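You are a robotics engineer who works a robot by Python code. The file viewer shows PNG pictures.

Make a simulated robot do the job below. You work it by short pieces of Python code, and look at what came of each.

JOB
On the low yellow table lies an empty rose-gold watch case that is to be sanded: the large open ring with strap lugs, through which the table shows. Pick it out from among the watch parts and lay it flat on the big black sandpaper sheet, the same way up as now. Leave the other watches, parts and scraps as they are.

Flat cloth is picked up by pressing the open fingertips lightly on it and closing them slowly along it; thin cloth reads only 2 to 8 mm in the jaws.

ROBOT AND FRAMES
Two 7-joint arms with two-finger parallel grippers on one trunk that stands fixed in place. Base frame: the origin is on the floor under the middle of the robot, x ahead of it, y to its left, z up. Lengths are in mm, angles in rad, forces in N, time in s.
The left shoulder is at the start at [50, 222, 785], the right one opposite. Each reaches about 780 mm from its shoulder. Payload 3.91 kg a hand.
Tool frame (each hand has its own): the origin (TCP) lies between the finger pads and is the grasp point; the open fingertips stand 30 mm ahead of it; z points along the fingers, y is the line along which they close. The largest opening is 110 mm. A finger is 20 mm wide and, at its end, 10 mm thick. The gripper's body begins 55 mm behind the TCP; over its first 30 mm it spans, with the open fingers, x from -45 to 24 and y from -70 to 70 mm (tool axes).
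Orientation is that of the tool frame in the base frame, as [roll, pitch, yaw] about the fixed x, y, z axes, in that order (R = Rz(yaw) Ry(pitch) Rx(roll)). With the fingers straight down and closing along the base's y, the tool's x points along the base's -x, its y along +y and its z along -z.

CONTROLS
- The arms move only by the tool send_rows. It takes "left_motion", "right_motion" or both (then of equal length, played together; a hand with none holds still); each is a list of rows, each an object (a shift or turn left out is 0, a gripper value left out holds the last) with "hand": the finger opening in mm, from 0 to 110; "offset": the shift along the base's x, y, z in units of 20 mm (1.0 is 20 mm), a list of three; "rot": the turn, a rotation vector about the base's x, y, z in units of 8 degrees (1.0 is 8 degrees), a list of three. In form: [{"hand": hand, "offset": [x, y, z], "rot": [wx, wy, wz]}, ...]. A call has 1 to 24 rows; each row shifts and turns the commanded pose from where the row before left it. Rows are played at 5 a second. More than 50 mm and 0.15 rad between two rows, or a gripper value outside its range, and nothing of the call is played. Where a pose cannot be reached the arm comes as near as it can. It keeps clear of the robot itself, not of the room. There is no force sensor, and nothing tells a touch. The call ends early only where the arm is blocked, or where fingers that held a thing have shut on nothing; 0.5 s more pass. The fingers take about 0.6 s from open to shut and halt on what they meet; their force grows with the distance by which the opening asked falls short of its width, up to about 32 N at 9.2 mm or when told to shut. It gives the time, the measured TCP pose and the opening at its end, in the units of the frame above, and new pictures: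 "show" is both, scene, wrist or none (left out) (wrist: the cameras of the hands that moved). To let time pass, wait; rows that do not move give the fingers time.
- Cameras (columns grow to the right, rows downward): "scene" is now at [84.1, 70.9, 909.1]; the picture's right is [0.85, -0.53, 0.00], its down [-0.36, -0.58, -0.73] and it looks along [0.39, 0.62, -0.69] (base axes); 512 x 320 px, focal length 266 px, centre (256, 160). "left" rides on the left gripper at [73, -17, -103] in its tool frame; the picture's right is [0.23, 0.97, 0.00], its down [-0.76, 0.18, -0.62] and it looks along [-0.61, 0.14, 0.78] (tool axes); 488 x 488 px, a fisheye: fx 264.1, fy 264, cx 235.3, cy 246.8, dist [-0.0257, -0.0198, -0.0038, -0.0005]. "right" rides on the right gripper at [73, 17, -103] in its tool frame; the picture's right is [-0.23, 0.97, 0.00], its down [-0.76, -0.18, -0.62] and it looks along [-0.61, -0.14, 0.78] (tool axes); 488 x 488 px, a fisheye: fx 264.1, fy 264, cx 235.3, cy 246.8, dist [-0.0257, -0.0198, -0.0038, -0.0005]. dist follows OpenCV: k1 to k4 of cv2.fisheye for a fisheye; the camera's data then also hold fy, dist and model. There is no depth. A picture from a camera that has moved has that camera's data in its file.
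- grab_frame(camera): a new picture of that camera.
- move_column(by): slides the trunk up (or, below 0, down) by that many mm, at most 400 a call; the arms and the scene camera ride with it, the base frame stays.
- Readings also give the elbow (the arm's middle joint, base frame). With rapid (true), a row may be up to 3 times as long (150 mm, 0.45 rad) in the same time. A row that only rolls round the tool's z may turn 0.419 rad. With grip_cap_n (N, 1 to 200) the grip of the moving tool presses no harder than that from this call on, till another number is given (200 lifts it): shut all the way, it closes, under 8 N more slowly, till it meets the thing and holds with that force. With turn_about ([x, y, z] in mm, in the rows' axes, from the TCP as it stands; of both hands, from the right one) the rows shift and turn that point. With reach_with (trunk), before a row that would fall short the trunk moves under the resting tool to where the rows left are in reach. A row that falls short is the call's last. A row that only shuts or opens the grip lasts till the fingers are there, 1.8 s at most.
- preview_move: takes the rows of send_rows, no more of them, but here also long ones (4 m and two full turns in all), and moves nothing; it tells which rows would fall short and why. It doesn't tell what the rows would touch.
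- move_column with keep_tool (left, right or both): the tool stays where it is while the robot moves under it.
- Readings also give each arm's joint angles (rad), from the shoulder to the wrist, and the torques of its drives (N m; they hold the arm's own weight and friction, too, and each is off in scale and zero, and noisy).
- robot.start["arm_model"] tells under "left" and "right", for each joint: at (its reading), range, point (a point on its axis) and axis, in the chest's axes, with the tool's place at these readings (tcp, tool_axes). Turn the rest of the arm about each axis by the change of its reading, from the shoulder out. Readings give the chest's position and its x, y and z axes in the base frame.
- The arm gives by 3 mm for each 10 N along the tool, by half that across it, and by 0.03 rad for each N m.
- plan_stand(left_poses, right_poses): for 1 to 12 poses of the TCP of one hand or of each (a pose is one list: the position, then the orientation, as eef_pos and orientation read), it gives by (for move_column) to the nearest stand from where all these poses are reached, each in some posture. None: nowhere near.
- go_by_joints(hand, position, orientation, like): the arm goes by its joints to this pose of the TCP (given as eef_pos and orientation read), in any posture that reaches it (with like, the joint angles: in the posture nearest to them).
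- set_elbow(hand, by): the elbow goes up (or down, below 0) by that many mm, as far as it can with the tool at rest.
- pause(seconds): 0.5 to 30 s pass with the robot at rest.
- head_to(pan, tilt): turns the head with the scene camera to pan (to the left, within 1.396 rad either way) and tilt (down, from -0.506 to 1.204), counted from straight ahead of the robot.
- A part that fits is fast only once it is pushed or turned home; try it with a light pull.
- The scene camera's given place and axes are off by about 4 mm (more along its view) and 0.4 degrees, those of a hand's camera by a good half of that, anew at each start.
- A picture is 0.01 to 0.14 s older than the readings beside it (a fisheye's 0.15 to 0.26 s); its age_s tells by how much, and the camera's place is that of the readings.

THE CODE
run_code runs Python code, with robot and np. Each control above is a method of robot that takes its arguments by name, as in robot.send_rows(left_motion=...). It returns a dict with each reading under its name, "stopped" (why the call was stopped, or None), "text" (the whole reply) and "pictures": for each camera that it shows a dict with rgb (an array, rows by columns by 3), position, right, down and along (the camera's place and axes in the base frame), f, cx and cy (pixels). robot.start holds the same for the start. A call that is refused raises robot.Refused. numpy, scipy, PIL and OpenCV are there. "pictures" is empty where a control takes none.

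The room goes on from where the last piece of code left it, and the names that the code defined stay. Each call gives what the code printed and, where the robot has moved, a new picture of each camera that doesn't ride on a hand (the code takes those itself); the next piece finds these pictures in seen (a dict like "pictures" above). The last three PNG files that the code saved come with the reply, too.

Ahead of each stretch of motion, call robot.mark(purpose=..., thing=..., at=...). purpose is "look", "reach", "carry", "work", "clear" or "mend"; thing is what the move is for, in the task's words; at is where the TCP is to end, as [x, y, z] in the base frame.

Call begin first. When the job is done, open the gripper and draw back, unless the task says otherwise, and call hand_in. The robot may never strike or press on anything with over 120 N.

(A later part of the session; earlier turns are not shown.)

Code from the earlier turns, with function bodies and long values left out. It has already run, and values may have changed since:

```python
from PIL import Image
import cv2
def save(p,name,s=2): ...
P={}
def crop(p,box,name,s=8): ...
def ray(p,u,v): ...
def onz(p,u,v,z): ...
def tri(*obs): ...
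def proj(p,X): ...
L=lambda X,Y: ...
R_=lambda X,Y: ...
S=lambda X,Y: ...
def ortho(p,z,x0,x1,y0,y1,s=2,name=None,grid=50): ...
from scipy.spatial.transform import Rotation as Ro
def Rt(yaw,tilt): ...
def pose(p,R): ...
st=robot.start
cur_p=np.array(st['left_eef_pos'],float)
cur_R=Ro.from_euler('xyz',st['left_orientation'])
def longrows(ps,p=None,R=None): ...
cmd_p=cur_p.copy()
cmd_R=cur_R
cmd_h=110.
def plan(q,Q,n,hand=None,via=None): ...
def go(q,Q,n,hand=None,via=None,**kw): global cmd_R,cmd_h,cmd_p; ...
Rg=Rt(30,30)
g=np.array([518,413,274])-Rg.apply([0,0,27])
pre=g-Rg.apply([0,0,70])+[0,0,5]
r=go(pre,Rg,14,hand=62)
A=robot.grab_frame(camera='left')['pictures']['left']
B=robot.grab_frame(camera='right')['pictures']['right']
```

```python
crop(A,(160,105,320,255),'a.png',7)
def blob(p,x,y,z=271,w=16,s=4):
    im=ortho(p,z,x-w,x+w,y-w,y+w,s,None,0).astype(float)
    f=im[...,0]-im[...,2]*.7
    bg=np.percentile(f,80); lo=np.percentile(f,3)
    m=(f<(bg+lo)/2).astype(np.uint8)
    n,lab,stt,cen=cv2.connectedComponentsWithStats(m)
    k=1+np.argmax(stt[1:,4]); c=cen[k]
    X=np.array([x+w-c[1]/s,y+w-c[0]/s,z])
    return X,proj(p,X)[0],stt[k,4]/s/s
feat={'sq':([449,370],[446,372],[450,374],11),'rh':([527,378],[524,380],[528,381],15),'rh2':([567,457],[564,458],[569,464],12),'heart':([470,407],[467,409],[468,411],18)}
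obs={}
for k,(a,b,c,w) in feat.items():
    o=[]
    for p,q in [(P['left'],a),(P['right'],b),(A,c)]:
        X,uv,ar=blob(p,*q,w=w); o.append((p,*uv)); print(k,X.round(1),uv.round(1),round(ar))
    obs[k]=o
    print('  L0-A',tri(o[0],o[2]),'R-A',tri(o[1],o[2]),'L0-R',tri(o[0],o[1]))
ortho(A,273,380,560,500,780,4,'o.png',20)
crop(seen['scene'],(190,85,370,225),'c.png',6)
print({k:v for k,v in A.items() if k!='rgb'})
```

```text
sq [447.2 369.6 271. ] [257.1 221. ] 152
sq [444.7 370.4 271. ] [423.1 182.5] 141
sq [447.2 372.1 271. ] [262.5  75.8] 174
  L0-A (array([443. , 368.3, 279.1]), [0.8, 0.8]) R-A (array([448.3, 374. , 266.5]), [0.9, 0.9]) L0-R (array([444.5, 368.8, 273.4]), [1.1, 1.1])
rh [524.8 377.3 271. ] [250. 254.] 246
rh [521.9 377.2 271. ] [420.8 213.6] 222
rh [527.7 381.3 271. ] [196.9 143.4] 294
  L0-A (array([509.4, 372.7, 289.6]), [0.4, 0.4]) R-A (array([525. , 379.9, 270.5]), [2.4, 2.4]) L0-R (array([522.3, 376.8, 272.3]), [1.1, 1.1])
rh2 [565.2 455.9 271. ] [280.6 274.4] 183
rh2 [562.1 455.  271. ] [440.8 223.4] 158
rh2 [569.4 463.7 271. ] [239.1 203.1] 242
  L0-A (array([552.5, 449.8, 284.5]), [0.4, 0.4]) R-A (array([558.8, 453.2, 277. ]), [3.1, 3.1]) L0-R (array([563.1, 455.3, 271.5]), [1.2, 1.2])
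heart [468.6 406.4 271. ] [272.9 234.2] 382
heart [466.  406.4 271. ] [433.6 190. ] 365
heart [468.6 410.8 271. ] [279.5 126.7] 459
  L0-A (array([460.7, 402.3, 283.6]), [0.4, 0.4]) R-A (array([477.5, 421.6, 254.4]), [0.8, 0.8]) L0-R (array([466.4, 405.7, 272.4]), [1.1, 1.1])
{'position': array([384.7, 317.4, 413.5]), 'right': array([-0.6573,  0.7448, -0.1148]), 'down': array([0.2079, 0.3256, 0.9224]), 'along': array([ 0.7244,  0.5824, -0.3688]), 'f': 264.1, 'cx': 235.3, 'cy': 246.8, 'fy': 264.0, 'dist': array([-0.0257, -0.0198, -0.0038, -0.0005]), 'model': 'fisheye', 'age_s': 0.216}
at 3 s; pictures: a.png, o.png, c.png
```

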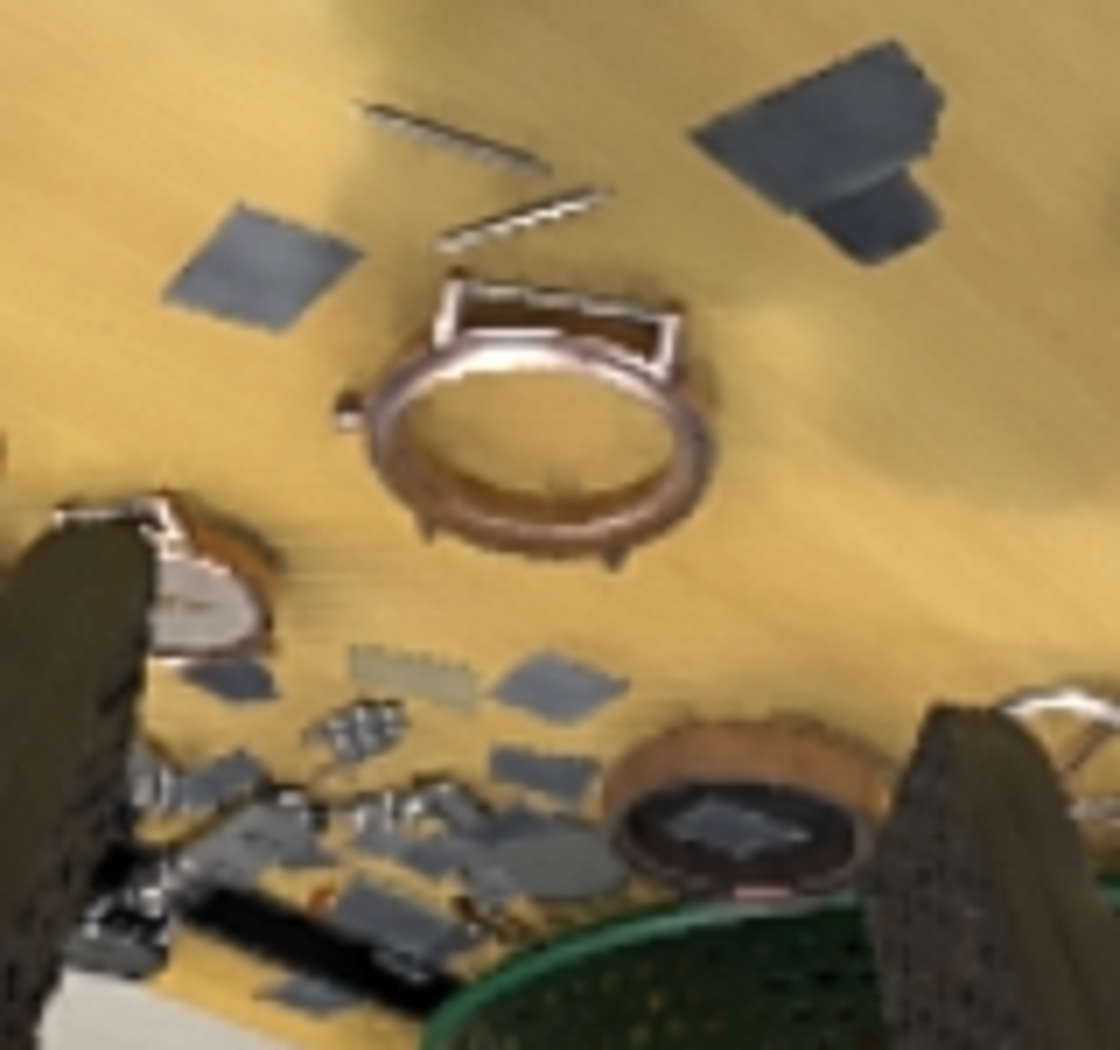

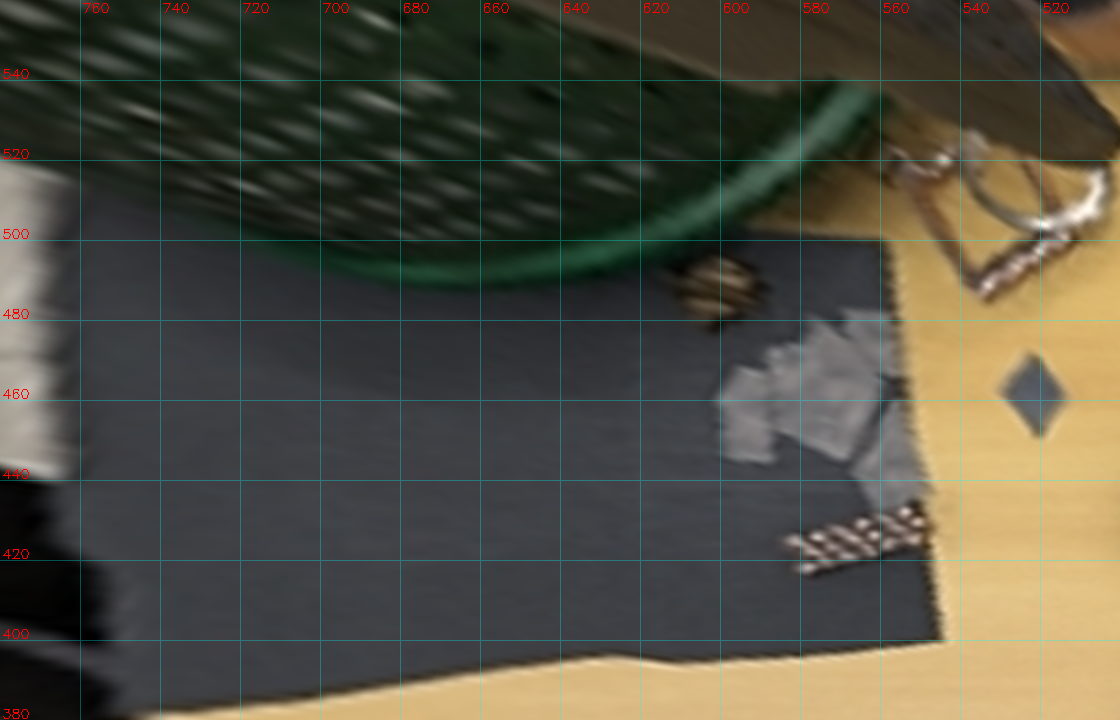

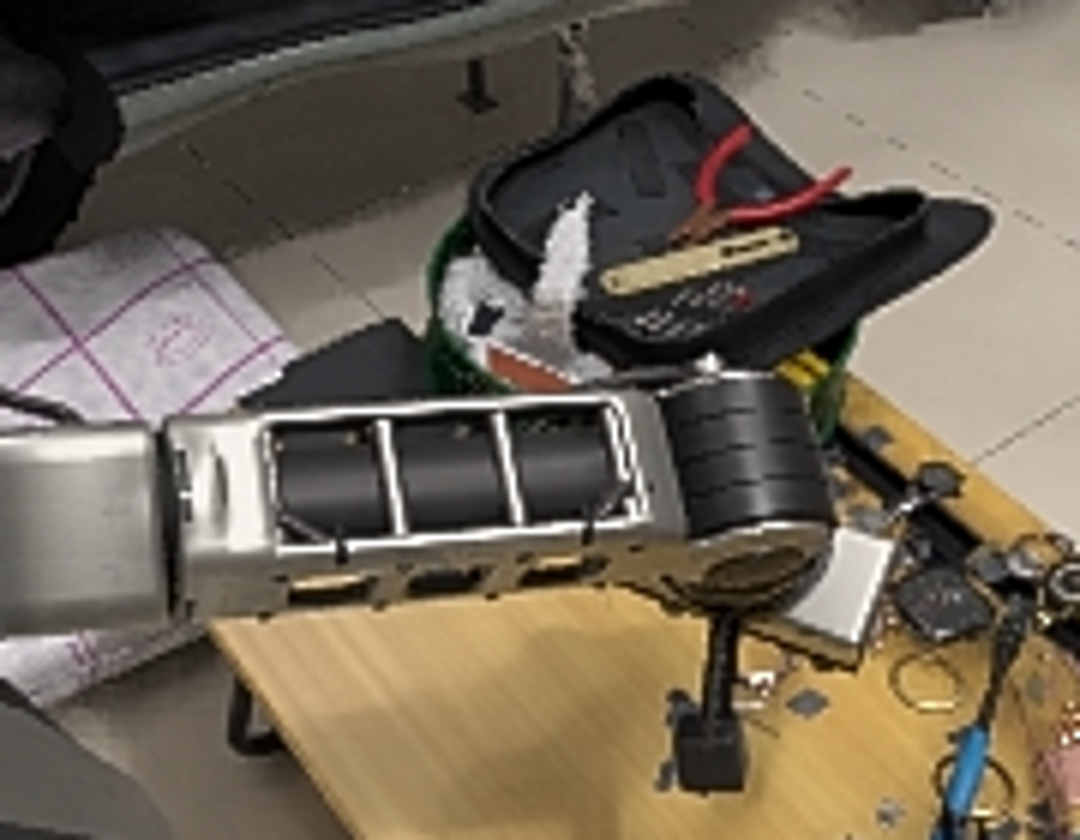

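```python
S1=seen['scene']
ortho(A,274,380,740,180,780,2.4,'o1.png',50)
ortho(P['left'],274,380,740,180,780,2.4,'o2.png',50)
ortho(S1,274,380,740,180,780,2.4,'o3.png',50)
```

```text
at 3 s; pictures: o1.png, o2.png, o3.png
```

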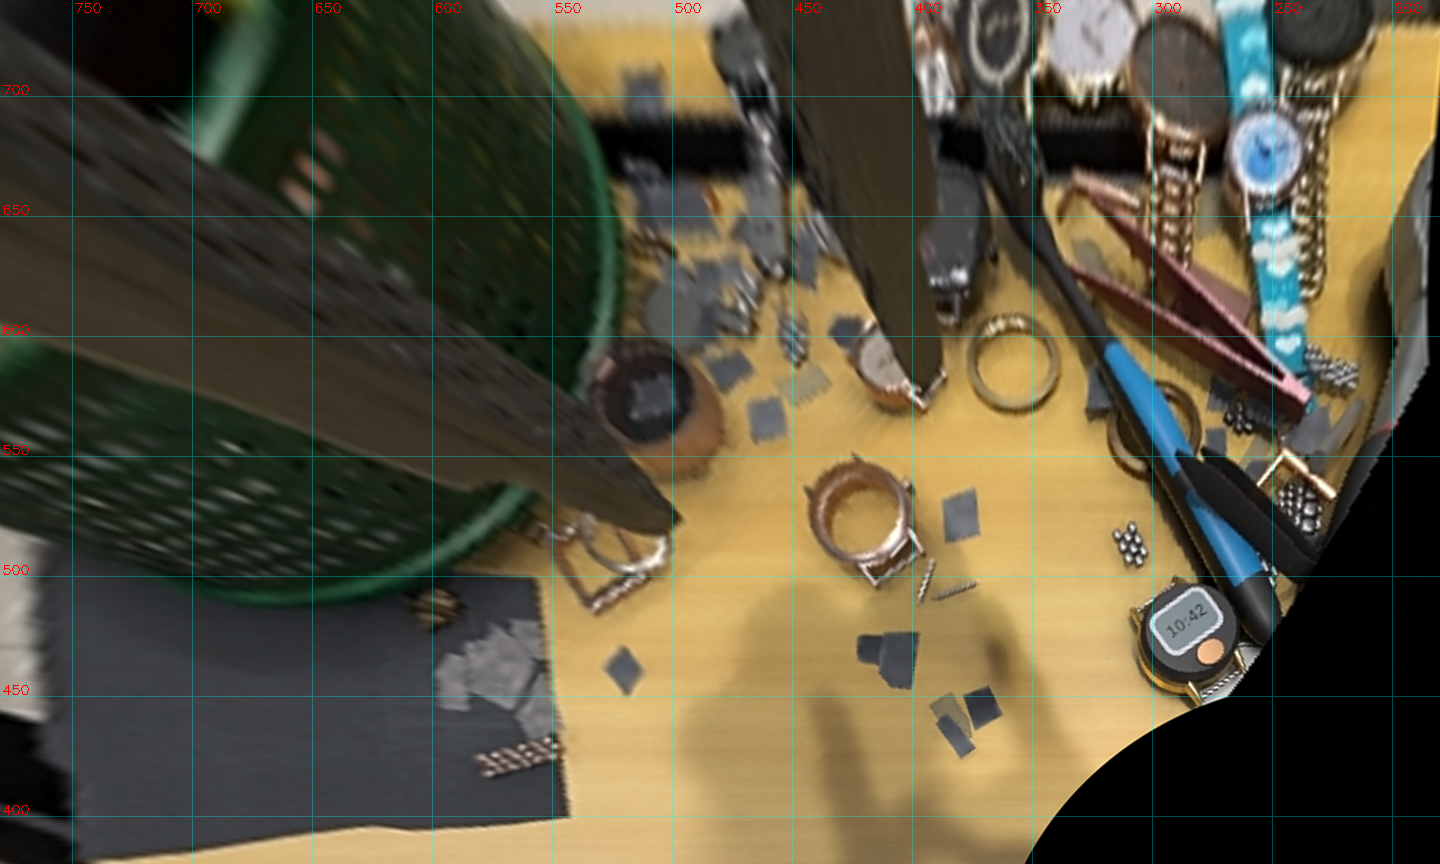

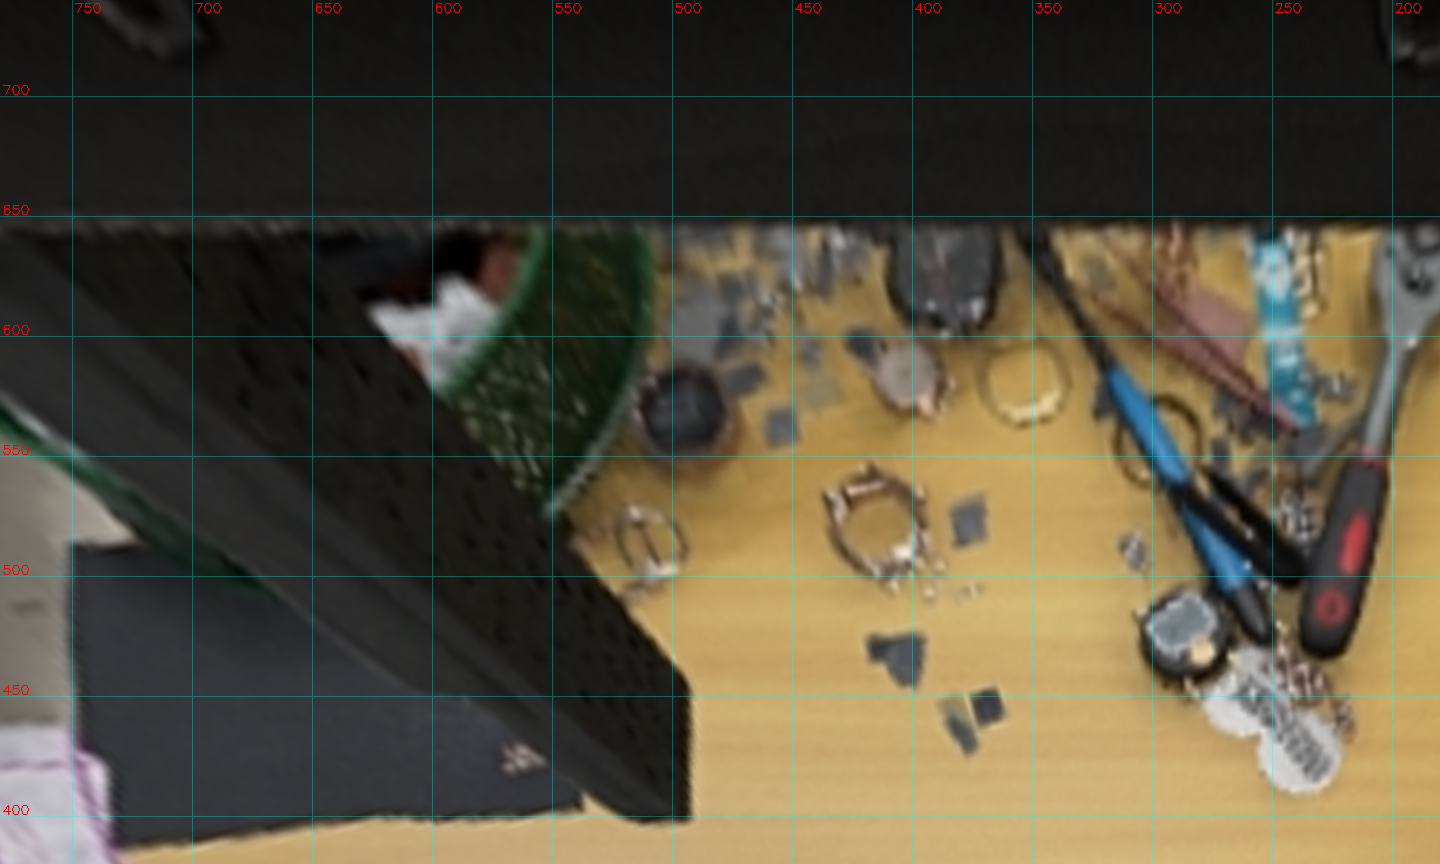

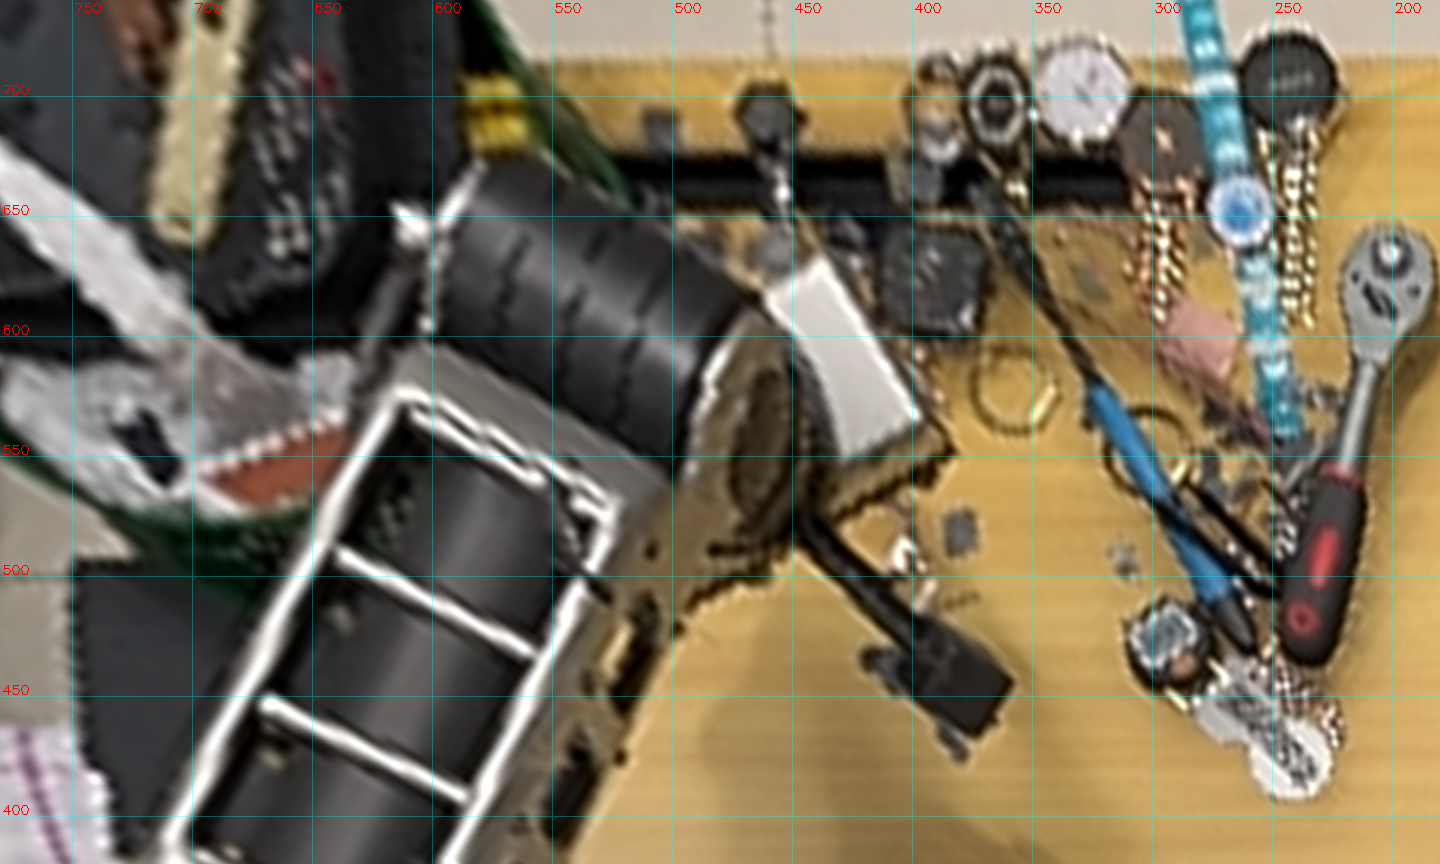

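```python
from scipy.optimize import least_squares
V={'A':(A,'left'),'L':(P['left'],'left'),'S':(S1,'scene'),'R':(P['right'],'right')}
def o2uv(v,c,r):
    X=[760-r/1.7,820-c/1.7,268] if v=='R' else [740-r/2.4,780-c/2.4,274]
    return proj(V[v][0],X)[0]
F={'ring':({'A':(1013,364),'L':(1024,383),'S':(1016,389),'R':(785,301)},1.2),
'link':({'A':(1131,544),'L':(1132,552),'S':(1122,560),'R':(865,421)},2),
'btn':({'A':(1210,652),'L':(1202,652),'S':(1184,666),'R':(908,499)},None),
'scr':({'A':(1187,620),'L':(1183,620),'S':(1164,635),'R':(890,475)},None),
'c1':({'A':(571,817),'L':(584,809),'R':(477,604)},.7),
'c2':({'A':(538,578),'R':(453,440)},.7),
'dia':({'A':(624,671),'R':(514,505)},.4),
'far':({'A':(643,92),'S':(660,132),'R':(535,112)},.4),
'c3':({'L':(68,544),'S':(72,561)},None),
'blue':({'A':(1266,153),'S':(1240,211)},None),
'pin':({'A':(954,592),'S':(960,601),'L':(961,594)},.8),
'lk2':({'A':(1333,369),'L':(1331,385),'S':(1320,394)},2)}
OB={k:({v:o2uv(v,*cr) for v,cr in d.items()},h) for k,(d,h) in F.items()}
for k,o in obs.items(): OB[k]=({'L':np.array(o[0][1:]),'R':np.array(o[1][1:]),'A':np.array(o[2][1:])},.4)
OB['rh'][0]['S']=o2uv('S',961,531)
def adj(p,e):
    M=np.stack([p['right'],p['down'],p['along']],1); q=dict(p)
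    q['position']=p['position']+M@e[:3]; M2=M@Ro.from_rotvec(e[3:]).as_matrix()
    q['right'],q['down'],q['along']=M2.T; return q
def BA(extra=None,verbose=True):
    cams=['left','right','scene']; vs=list(V); ks=list(OB)
    sg={'left':np.r_[[1.6]*3,[.003]*3],'right':np.r_[[1.6]*3,[.003]*3],'scene':np.r_[3,3,5,[.005]*3]}; sv=np.r_[[.4]*3,[.0015]*3]
    def un(x):
        E={c:x[6*i:6*i+6]*sg[c] for i,c in enumerate(cams)}
        C={v:adj(V[v][0],E[V[v][1]]+x[18+6*i:24+6*i]*sv) for i,v in enumerate(vs)}
        n=18+6*len(vs); return E,C,x[n],x[n+1:].reshape(-1,3),n
    def res(x):
        E,C,z,X,n=un(x); r=list(x[:n])
        for k,Xk in zip(ks,X):
            d,h=OB[k]
            for v,uv in d.items(): r+=list((proj(C[v],Xk)[0]-uv)/.4)
            if h is not None: r.append((Xk[2]-z-h)/.5)
        if extra: r+=list(extra(E))
        return np.array(r)
    x0=np.r_[np.zeros(18+6*len(vs)),274,np.concatenate([onz(V[list(OB[k][0])[0]][0],*list(OB[k][0].values())[0],274) for k in ks])]
    s=least_squares(res,x0,loss='soft_l1',f_scale=2); E,C,z,X,n=un(s.x)
    cov=np.linalg.inv(s.jac.T@s.jac)
    print('z',z.round(2),'+-',np.sqrt(cov[n,n]).round(2),'cost',s.cost.round(1),len(s.fun)-len(s.x))
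    if verbose:
        for c in E: print(c,E[c][:3].round(1),E[c][3:].round(4))
        print(s.x[18:n].round(1))
        for k,Xk in zip(ks,X): print(k,Xk.round(1),{v:(proj(C[v],Xk)[0]-uv).round(1).tolist() for v,uv in OB[k][0].items()})
    return E,C,z
E,C,zt=BA()
def multi(items,name):
    ims=[]
    for p,box,s in items:
        a=np.clip(255*(p['rgb']/255.)**.6,0,255).astype(np.uint8)
        im=Image.fromarray(a).crop(box); ims.append(np.array(im.resize((im.width*s,im.height*s),Image.BICUBIC)))
    Image.fromarray(np.hstack(ims)).save(name)
multi([(A,(130,170,200,290),8),(A,(270,195,340,315),8)],'f1.png')
multi([(P['left'],(85,160,155,280),8),(P['left'],(305,200,375,320),8)],'f2.png')
```

```text
z 277.56 +- 1.93 cost 25.8 61
left [ 0.8 -1.6 -1.2] [ 0.0009 -0.0014  0.0018]
right [ 0.8  0.8 -1.2] [-0.0016  0.0032 -0.0024]
scene [ 0.7  0.5 -1.9] [ 0.0006  0.0013 -0.0002]
[-0.2 -0.4 -0.3  0.9 -1.2  1.4  0.3  0.2  0.1 -0.7  0.9 -1.   0.   0.
 -0.   0.   0.1 -0.   0.1  0.1 -0.2 -0.3  0.5 -0.4]
ring [575.6 354.  279. ] {'A': [-0.0, -0.6], 'L': [0.4, 0.8], 'S': [-0.4, -0.2], 'R': [-0.3, 0.4]}
link [504.5 308.  279.6] {'A': [0.1, 0.0], 'L': [-0.2, 0.3], 'S': [0.1, 0.2], 'R': [0.2, -0.3]}
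btn [457.1 279.2 287.3] {'A': [0.1, -0.1], 'L': [-0.1, -0.2], 'S': [0.6, 0.2], 'R': [0.5, 0.7]}
scr [468.8 287.8 287.9] {'A': [-0.1, 0.0], 'L': [0.5, -0.4], 'S': [0.2, 0.1], 'R': [0.0, 0.1]}
c1 [398.2 533.1 278.2] {'A': [-0.2, 0.3], 'L': [-0.4, -0.4], 'R': [0.3, -0.5]}
c2 [493.6 545.2 278.2] {'A': [-0.0, 0.1], 'R': [-0.2, -0.2]}
dia [456.4 511.3 278. ] {'A': [-0.1, 0.0], 'R': [0.1, -0.2]}
far [685.  500.8 278.2] {'A': [0.2, -0.3], 'S': [0.3, -0.1], 'R': [0.0, 0.2]}
c3 [493.5 724.5 296.9] {'L': [0.1, -0.0], 'S': [0.1, 0.0]}
blue [642.7 257.5 286.9] {'A': [0.0, 0.0], 'S': [-0.0, 0.0]}
pin [487.1 378.5 278.3] {'A': [-0.1, 0.0], 'S': [-0.9, -0.3], 'L': [-0.1, -0.2]}
lk2 [573.4 227.3 279.3] {'A': [-0.3, -0.1], 'L': [0.4, 0.4], 'S': [-0.2, -0.1]}
sq [441.6 368.  278. ] {'L': [-0.3, 0.2], 'R': [-0.3, 0.1], 'A': [0.2, 0.0]}
rh [517.4 376.1 277.9] {'L': [0.1, 0.1], 'R': [0.0, -0.2], 'A': [-0.1, 0.0], 'S': [-0.1, 0.1]}
rh2 [556.9 453.3 278. ] {'L': [0.1, -0.0], 'R': [0.0, -0.1], 'A': [-0.1, 0.0]}
heart [462.  404.3 278. ] {'L': [-0.1, -0.0], 'R': [-0.1, -0.1], 'A': [0.0, 0.1]}
at 3 s; pictures: f1.png, f2.png
```

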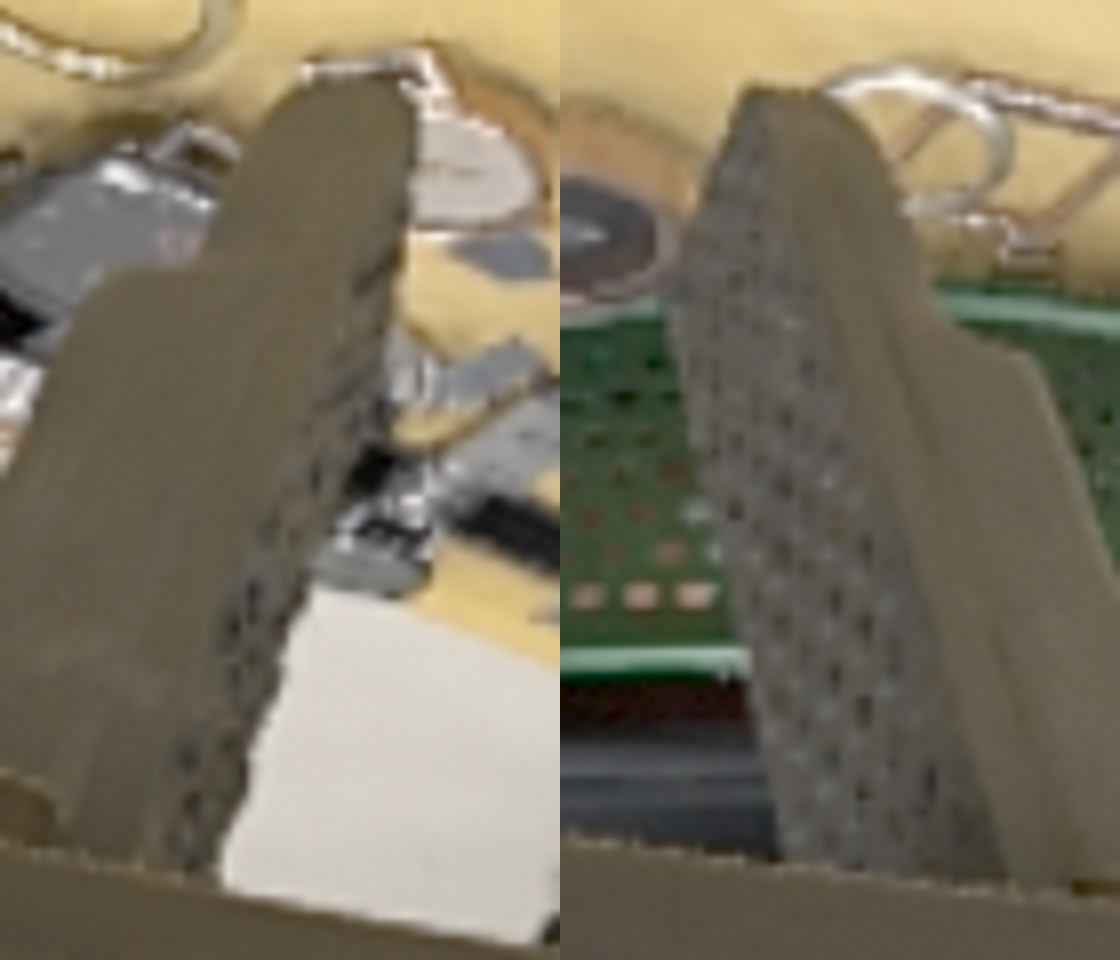

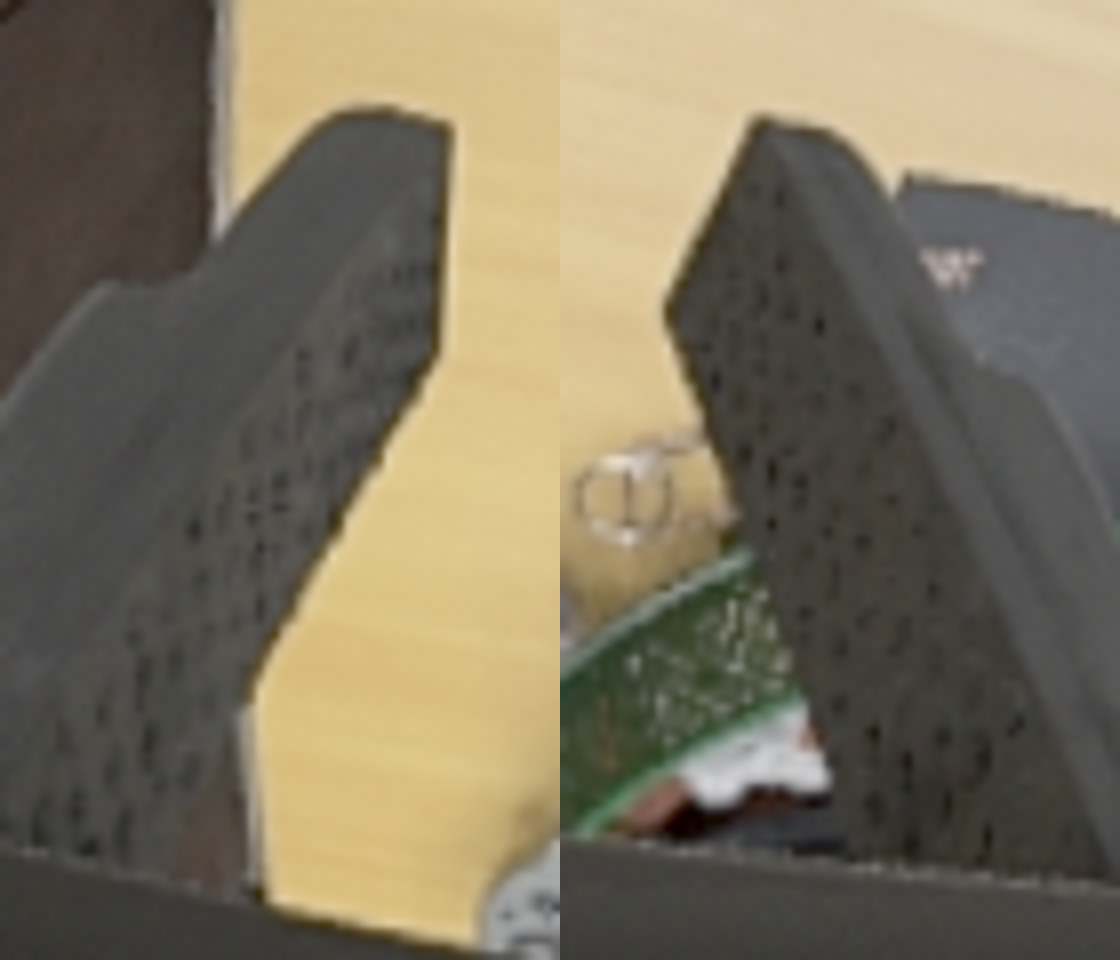

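```python
def intool(p,pos,ori):
    Ri=Ro.from_euler('xyz',ori).inv(); q=dict(p)
    q['position']=Ri.apply(p['position']-np.array(pos))
    for k in ['right','down','along']: q[k]=Ri.apply(p[k])
    return q
T0=intool(P['left'],st['left_eef_pos'],st['left_orientation']); TA=intool(A,[476.1,388.3,363.7],[-3.139,0.528,-2.615])
for T in (T0,TA): print(T['position'].round(2),T['right'].round(4),T['along'].round(4))
tips=[(-55.1,1,141.1,175.0),(-55.1,-1,139.5,203.5),(55.1,1,329.1,214.0),(55.1,-1,317.6,238.5),(-30.85,1,181.5,181.4),(30.85,1,292.6,205.5),(30.85,-1,282.6,230.7)]
for T in (T0,adj(T0,E['left'])):
    for y,sx,u,v in tips:
        o,d=ray(T,u,v); print(y,sx,(o+d*(30-o[2])/d[2]).round(1),(o+d*(y-o[1])/d[1]).round(1))
    print()
ortho(C['A'],zt,480,560,375,455,10,'o1.png',10)
ortho(C['A'],zt+7,480,560,375,455,10,'o2.png',10)
Image.fromarray(np.hstack([ortho(C[v],zt+7,480,560,375,455,8,None,10) for v in 'LR'])).save('o3.png')
```

```text
[  73.81  -17.72 -101.14] [2.263e-01 9.740e-01 3.000e-04] [-0.6093  0.1414  0.7802]
[  73.95  -15.62 -100.74] [ 0.2254  0.9743 -0.0011] [-0.608   0.1414  0.7812]
-55.1 1 [  9.4 -56.6  30. ] [ 11.9 -55.1  24.9]
-55.1 -1 [ -9.4 -56.7  30. ] [ -5.9 -55.1  24.5]
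55.1 1 [ 9.2 55.8 30. ] [ 9.8 55.1 28.8]
55.1 -1 [-10.   56.1  30. ] [-8.9 55.1 28.3]
-30.85 1 [  9.5 -33.1  30. ] [ 18.8 -30.8  11. ]
30.85 1 [ 8.8 31.4 30. ] [ 9.5 30.8 28.5]
30.85 -1 [-9.7 31.5 30. ] [-8.6 30.8 28.3]

-55.1 1 [ 11.8 -56.4  30. ] [ 14.  -55.1  25.5]
-55.1 -1 [ -7.  -56.6  30. ] [ -3.8 -55.1  25. ]
55.1 1 [11.3 55.8 30. ] [11.9 55.1 28.7]
55.1 -1 [-7.8 56.1 30. ] [-6.7 55.1 28.3]
-30.85 1 [ 11.8 -32.9  30. ] [ 20.4 -30.8  12.5]
30.85 1 [10.9 31.5 30. ] [11.8 30.8 28.3]
30.85 -1 [-7.5 31.5 30. ] [-6.3 30.8 28.2]
at 3 s; pictures: o1.png, o2.png, o3.png
```

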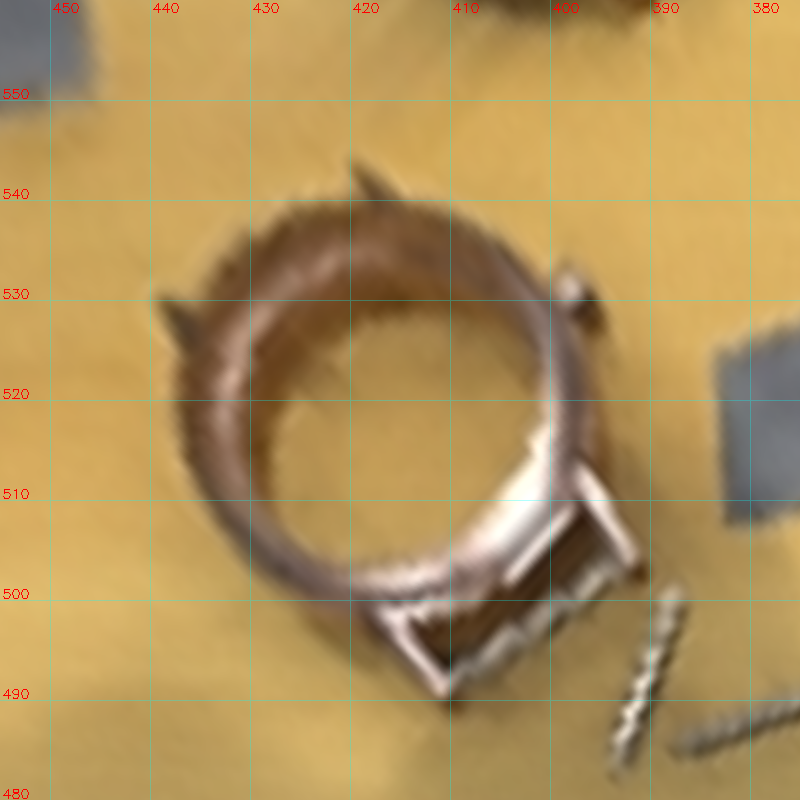

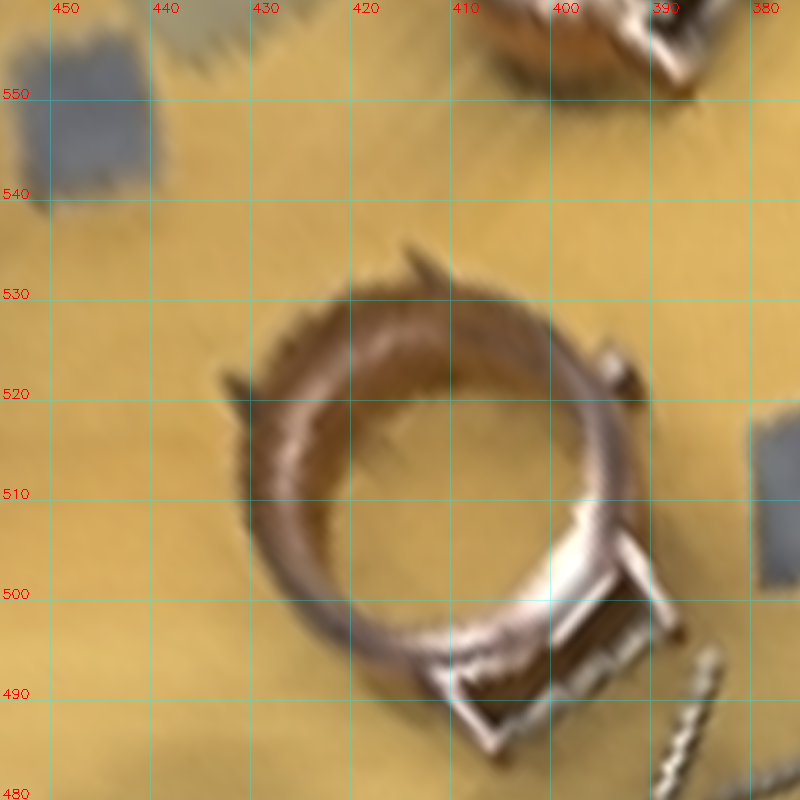

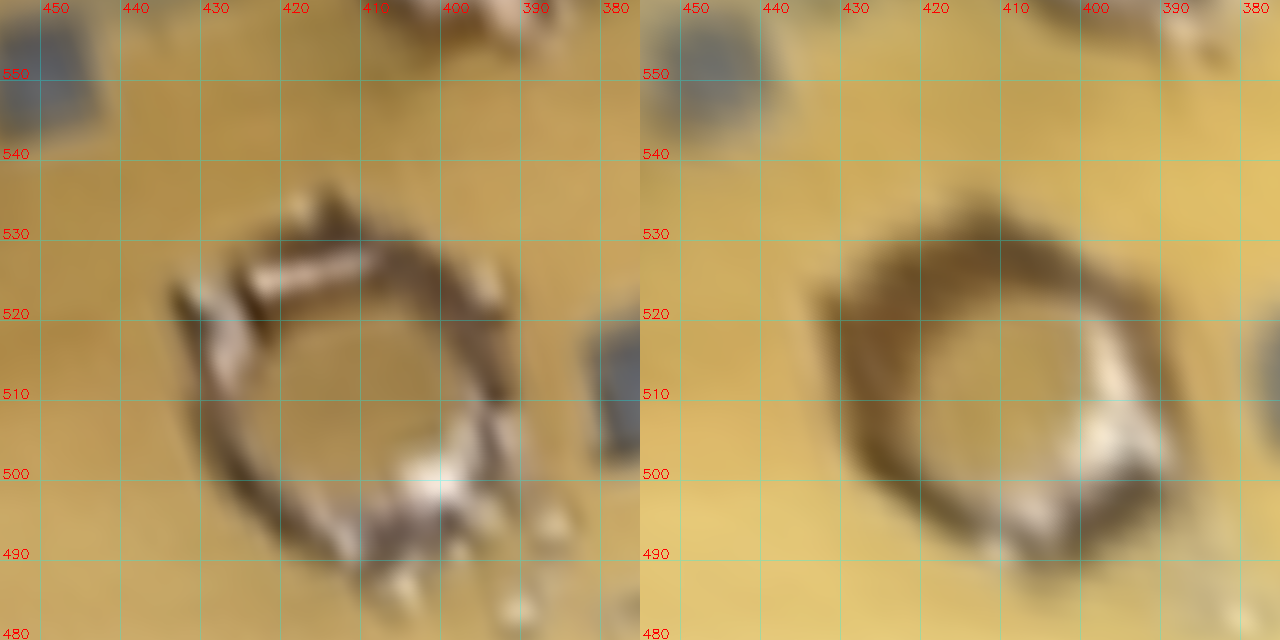

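```python
Tm=dict(T0); Tm['position']=(T0['position']+TA['position'])/2
def tipres(E):
    T=adj(Tm,E['left']); r=[]
    for y,sx,u,v in tips:
        r+=list((proj(T,[9.5*sx,y+np.sign(y)*1.0,29.7])[0]-[u,v])/2.5)
    return r
E,C,zt=BA(tipres,False); print(E['left'].round(4))
yaw=63; Rg=Rt(yaw,30); fw=np.array([np.cos(np.radians(yaw)),np.sin(np.radians(yaw)),0])
cc=np.array([512.5,411,277.5])
g=cc-2*fw+[0,0,1.2]-Rg.apply([10,0,30]); print(g)
robot.mark(purpose='reach',thing='rose-gold watch case',at=g.round().tolist())
r2=go(g+[0,0,16]-3*fw,Rg,9,hand=51)
A2=robot.grab_frame(camera='left')['pictures']['left']; save(A2,'l.png',2)
ortho(A2,274,380,740,180,780,2.4,'o1.png',50)
```

```text
z 279.18 +- 1.24 cost 27.4 75
[-1.207e-01 -1.116e-01 -8.906e-01  3.000e-04 -1.100e-03  1.500e-03]
[508.71383456 403.56923194 309.68076211]
time_s: 5.3
left_eef_pos: [506.6, 401.4, 325.4]
left_orientation: [3.14, 0.522, -2.043]
left_opening: 50.4
left_joint angles: [0.452, 0.466, -0.449, 1.117, 0.079, -1.278, 1.368]
left_joint torques: [10.65, 4.26, 3.54, 4.58, -0.56, 0.28, 0.12]
left_elbow: [183.5, 346.3, 549.7]
right_eef_pos: [278.1, 19.5, 573.0]
right_orientation: [3.141, 0.0, 3.141]
right_opening: 110.0
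right_joint angles: [1.066, 0.131, -1.244, 2.07, 1.215, -2.009, 1.775]
right_joint torques: [7.12, -0.99, 4.37, 0.93, -0.05, 0.07, 0.01]
right_elbow: [315.1, -241.8, 645.7]
left joints allow a turn about the tool's z of: [4.887, -1.92]
trunk travel left (down, up): [-27.0, 456.0]
chest position: [-0.4, 0.0, 785.2]
chest axes: [[1.0, 0.0, 0.0], [0.0, 1.0, 0.0], [0.0, 0.0, 1.0]]
head pan, tilt: [1.014, 0.756]
cmd [507.4 400.9 325.7] [-3.142  0.524 -2.042]
at 5 s; pictures: scene, l.png, o1.png
```

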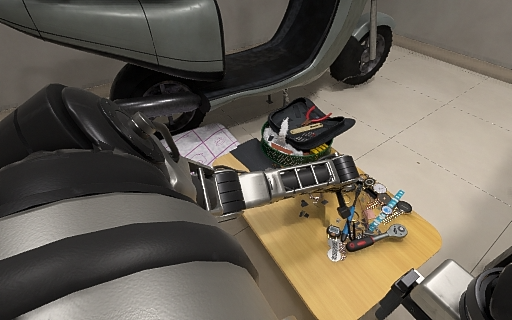

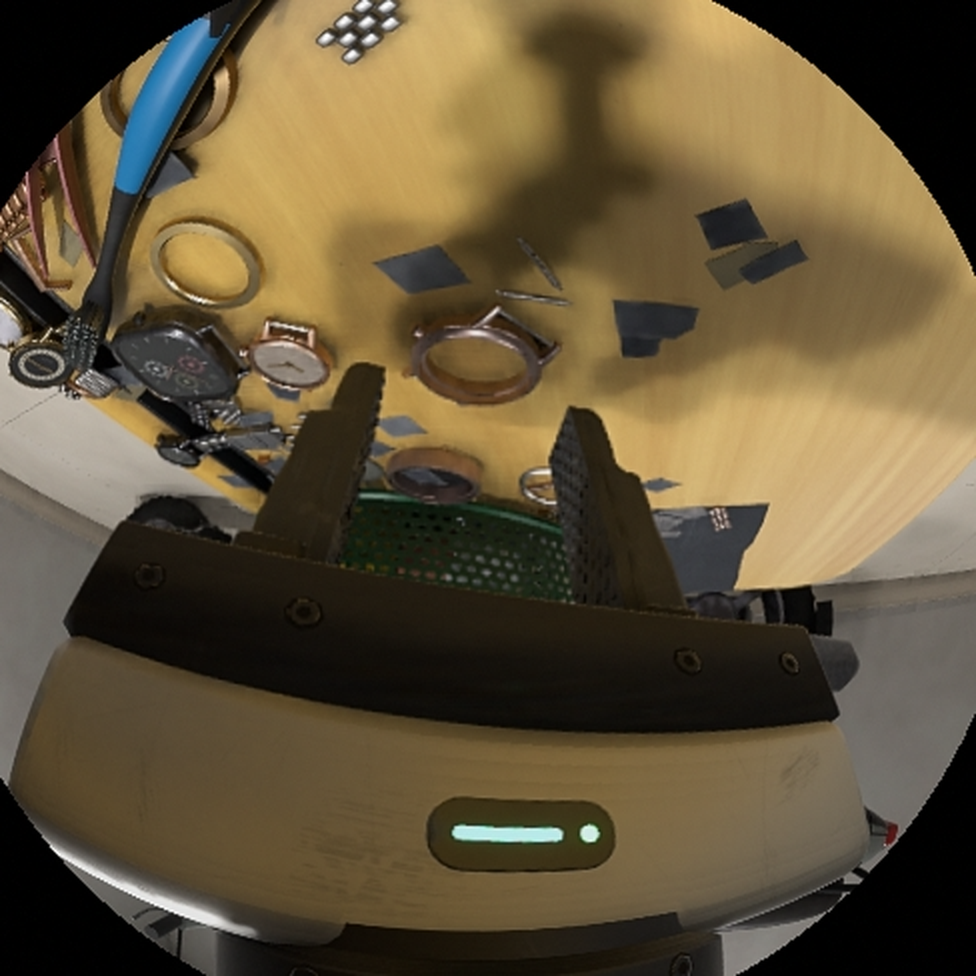

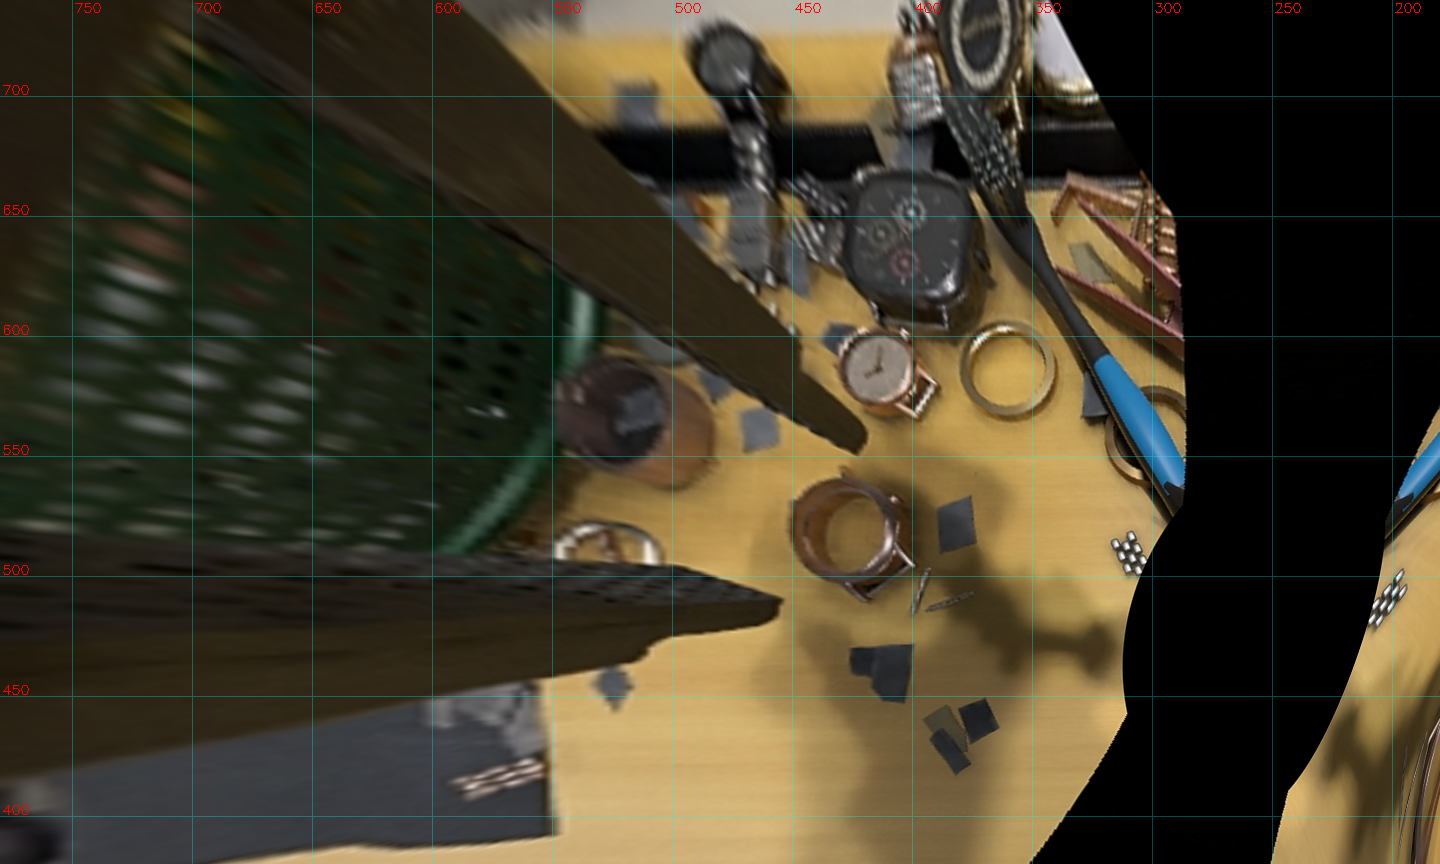

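```python
V['B']=(A2,'left')
for k,cr in {'ring':(1008,370),'c1':(560,834),'dia':(614,686),'far':(636,106),'pin':(950,602)}.items(): OB[k][0]['B']=o2uv('B',*cr)
def blob2(p,x,y,z,w,s=6):
    im=ortho(p,z,x-w,x+w,y-w,y+w,s,None,0).astype(float)+3
    f=(im[...,0]-im[...,2])/(im[...,0]+im[...,2])
    m=(f<.12).astype(np.uint8)
    n,lab,stt,cen=cv2.connectedComponentsWithStats(m)
    k=1+np.argmax(stt[1:,4]); c=cen[k]
    X=np.array([x+w-c[1]/s,y+w-c[0]/s,z]); return X,proj(p,X)[0],stt[k,4]/s/s
for k,(x,y,w) in {'sq':(440,372,11),'rh':(522,381,15),'rh2':(561,463,12),'heart':(461,411,18)}.items():
    X,uv,ar=blob2(A2,x,y,274,w); print(k,X.round(1),ar); OB[k][0]['B']=uv
TB=intool(A2,r2['left_eef_pos'],r2['left_orientation']); print(TB['position'],TB['along'])
Tm['position']=(T0['position']+TA['position']+TB['position'])/3
E,C,zt=BA(None,False)
E,C,zt=BA(tipres)
def bright(im): return np.clip(255*(im/255.)**.7,0,255).astype(np.uint8)
Image.fromarray(np.vstack([np.hstack([bright(ortho(C[v],zt+h,478,548,375,445,9,None,10)) for v in 'AB']) for h in (0,7)])).save('o3.png')
multi([(A2,(165,120,325,260),7)],'f1.png')
```

```text
sq [440.  372.7 274. ] 162.83333333333334
rh [521.4 381.8 274. ] 254.91666666666666
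rh2 [561.9 463.8 274. ] 209.80555555555554
heart [461.4 411.4 274. ] 411.25
[  72.61691721  -17.09165158 -102.47940662] [-0.60662618  0.1402228   0.78247426]
z 278.39 +- 1.73 cost 37.4 79
z 279.38 +- 0.93 cost 38.2 93
left [ 0.3 -0.8 -0.8] [-0.0008 -0.0034 -0.0001]
right [ 1.2  1.6 -1. ] [-0.0034  0.0035 -0.0032]
scene [ 1.3  0.  -1.7] [ 0.0008  0.0019 -0.002 ]
[-0.7 -0.  -1.4  0.9 -0.5  0.2  0.6  0.1  0.1 -0.7  1.6 -1.2  0.1  0.
 -0.   0.   0.1 -0.1  0.2  0.2 -0.1 -0.5  0.5 -0.5  0.1 -0.5  0.8 -0.2
 -1.9  1. ]
ring [577.5 353.8 280.8] {'A': [-0.2, -0.0], 'L': [0.5, 1.2], 'S': [-0.2, -0.4], 'R': [-0.2, 0.8], 'B': [0.3, -0.3]}
link [505.4 307.6 281.3] {'A': [0.0, -0.0], 'L': [-0.2, 0.3], 'S': [0.1, 0.2], 'R': [0.2, -0.2]}
btn [458.2 278.8 288.7] {'A': [0.1, -0.1], 'L': [-0.0, -0.3], 'S': [0.6, 0.2], 'R': [0.5, 0.7]}
scr [469.8 287.4 289.4] {'A': [-0.1, 0.0], 'L': [0.6, -0.5], 'S': [0.2, 0.1], 'R': [0.0, 0.2]}
c1 [398.8 530.8 280. ] {'A': [0.0, 0.2], 'L': [-0.6, -0.5], 'R': [0.2, -0.5], 'B': [-0.2, 0.1]}
c2 [493.9 543.5 280. ] {'A': [-0.0, 0.1], 'R': [-0.3, -0.2]}
dia [456.5 509.  280.1] {'A': [0.1, -0.1], 'R': [-0.0, -0.3], 'B': [-0.2, -0.0]}
far [684.5 500.2 280. ] {'A': [0.6, -0.6], 'S': [0.1, -0.0], 'R': [0.1, -0.0], 'B': [-0.5, 0.1]}
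c3 [497.3 728.4 293.5] {'L': [0.1, -0.0], 'S': [0.2, 0.0]}
blue [643.4 257.3 289.2] {'A': [-0.0, -0.0], 'S': [0.0, -0.0]}
pin [488.2 378.  279.7] {'A': [-0.4, 0.1], 'S': [-0.8, -0.3], 'L': [-0.1, -0.1], 'B': [0.1, 0.1]}
lk2 [574.5 227.  281.2] {'A': [-0.3, -0.2], 'L': [0.3, 0.4], 'S': [-0.2, -0.1]}
sq [442.2 367.1 279.9] {'L': [-0.2, 0.2], 'R': [-0.2, 0.1], 'A': [0.2, -0.1], 'B': [-0.1, 0.0]}
rh [518.6 375.7 279.5] {'L': [0.1, 0.2], 'R': [0.0, -0.0], 'A': [-0.3, 0.2], 'S': [-0.1, 0.1], 'B': [0.2, -0.1]}
rh2 [557.2 452.4 279.8] {'L': [0.1, -0.0], 'R': [0.0, -0.2], 'A': [-0.1, -0.0], 'B': [-0.0, 0.0]}
heart [462.4 403.2 280. ] {'L': [-0.1, -0.1], 'R': [-0.0, -0.1], 'A': [0.1, 0.0], 'B': [-0.1, -0.0]}
at 5 s; pictures: o3.png, f1.png
```

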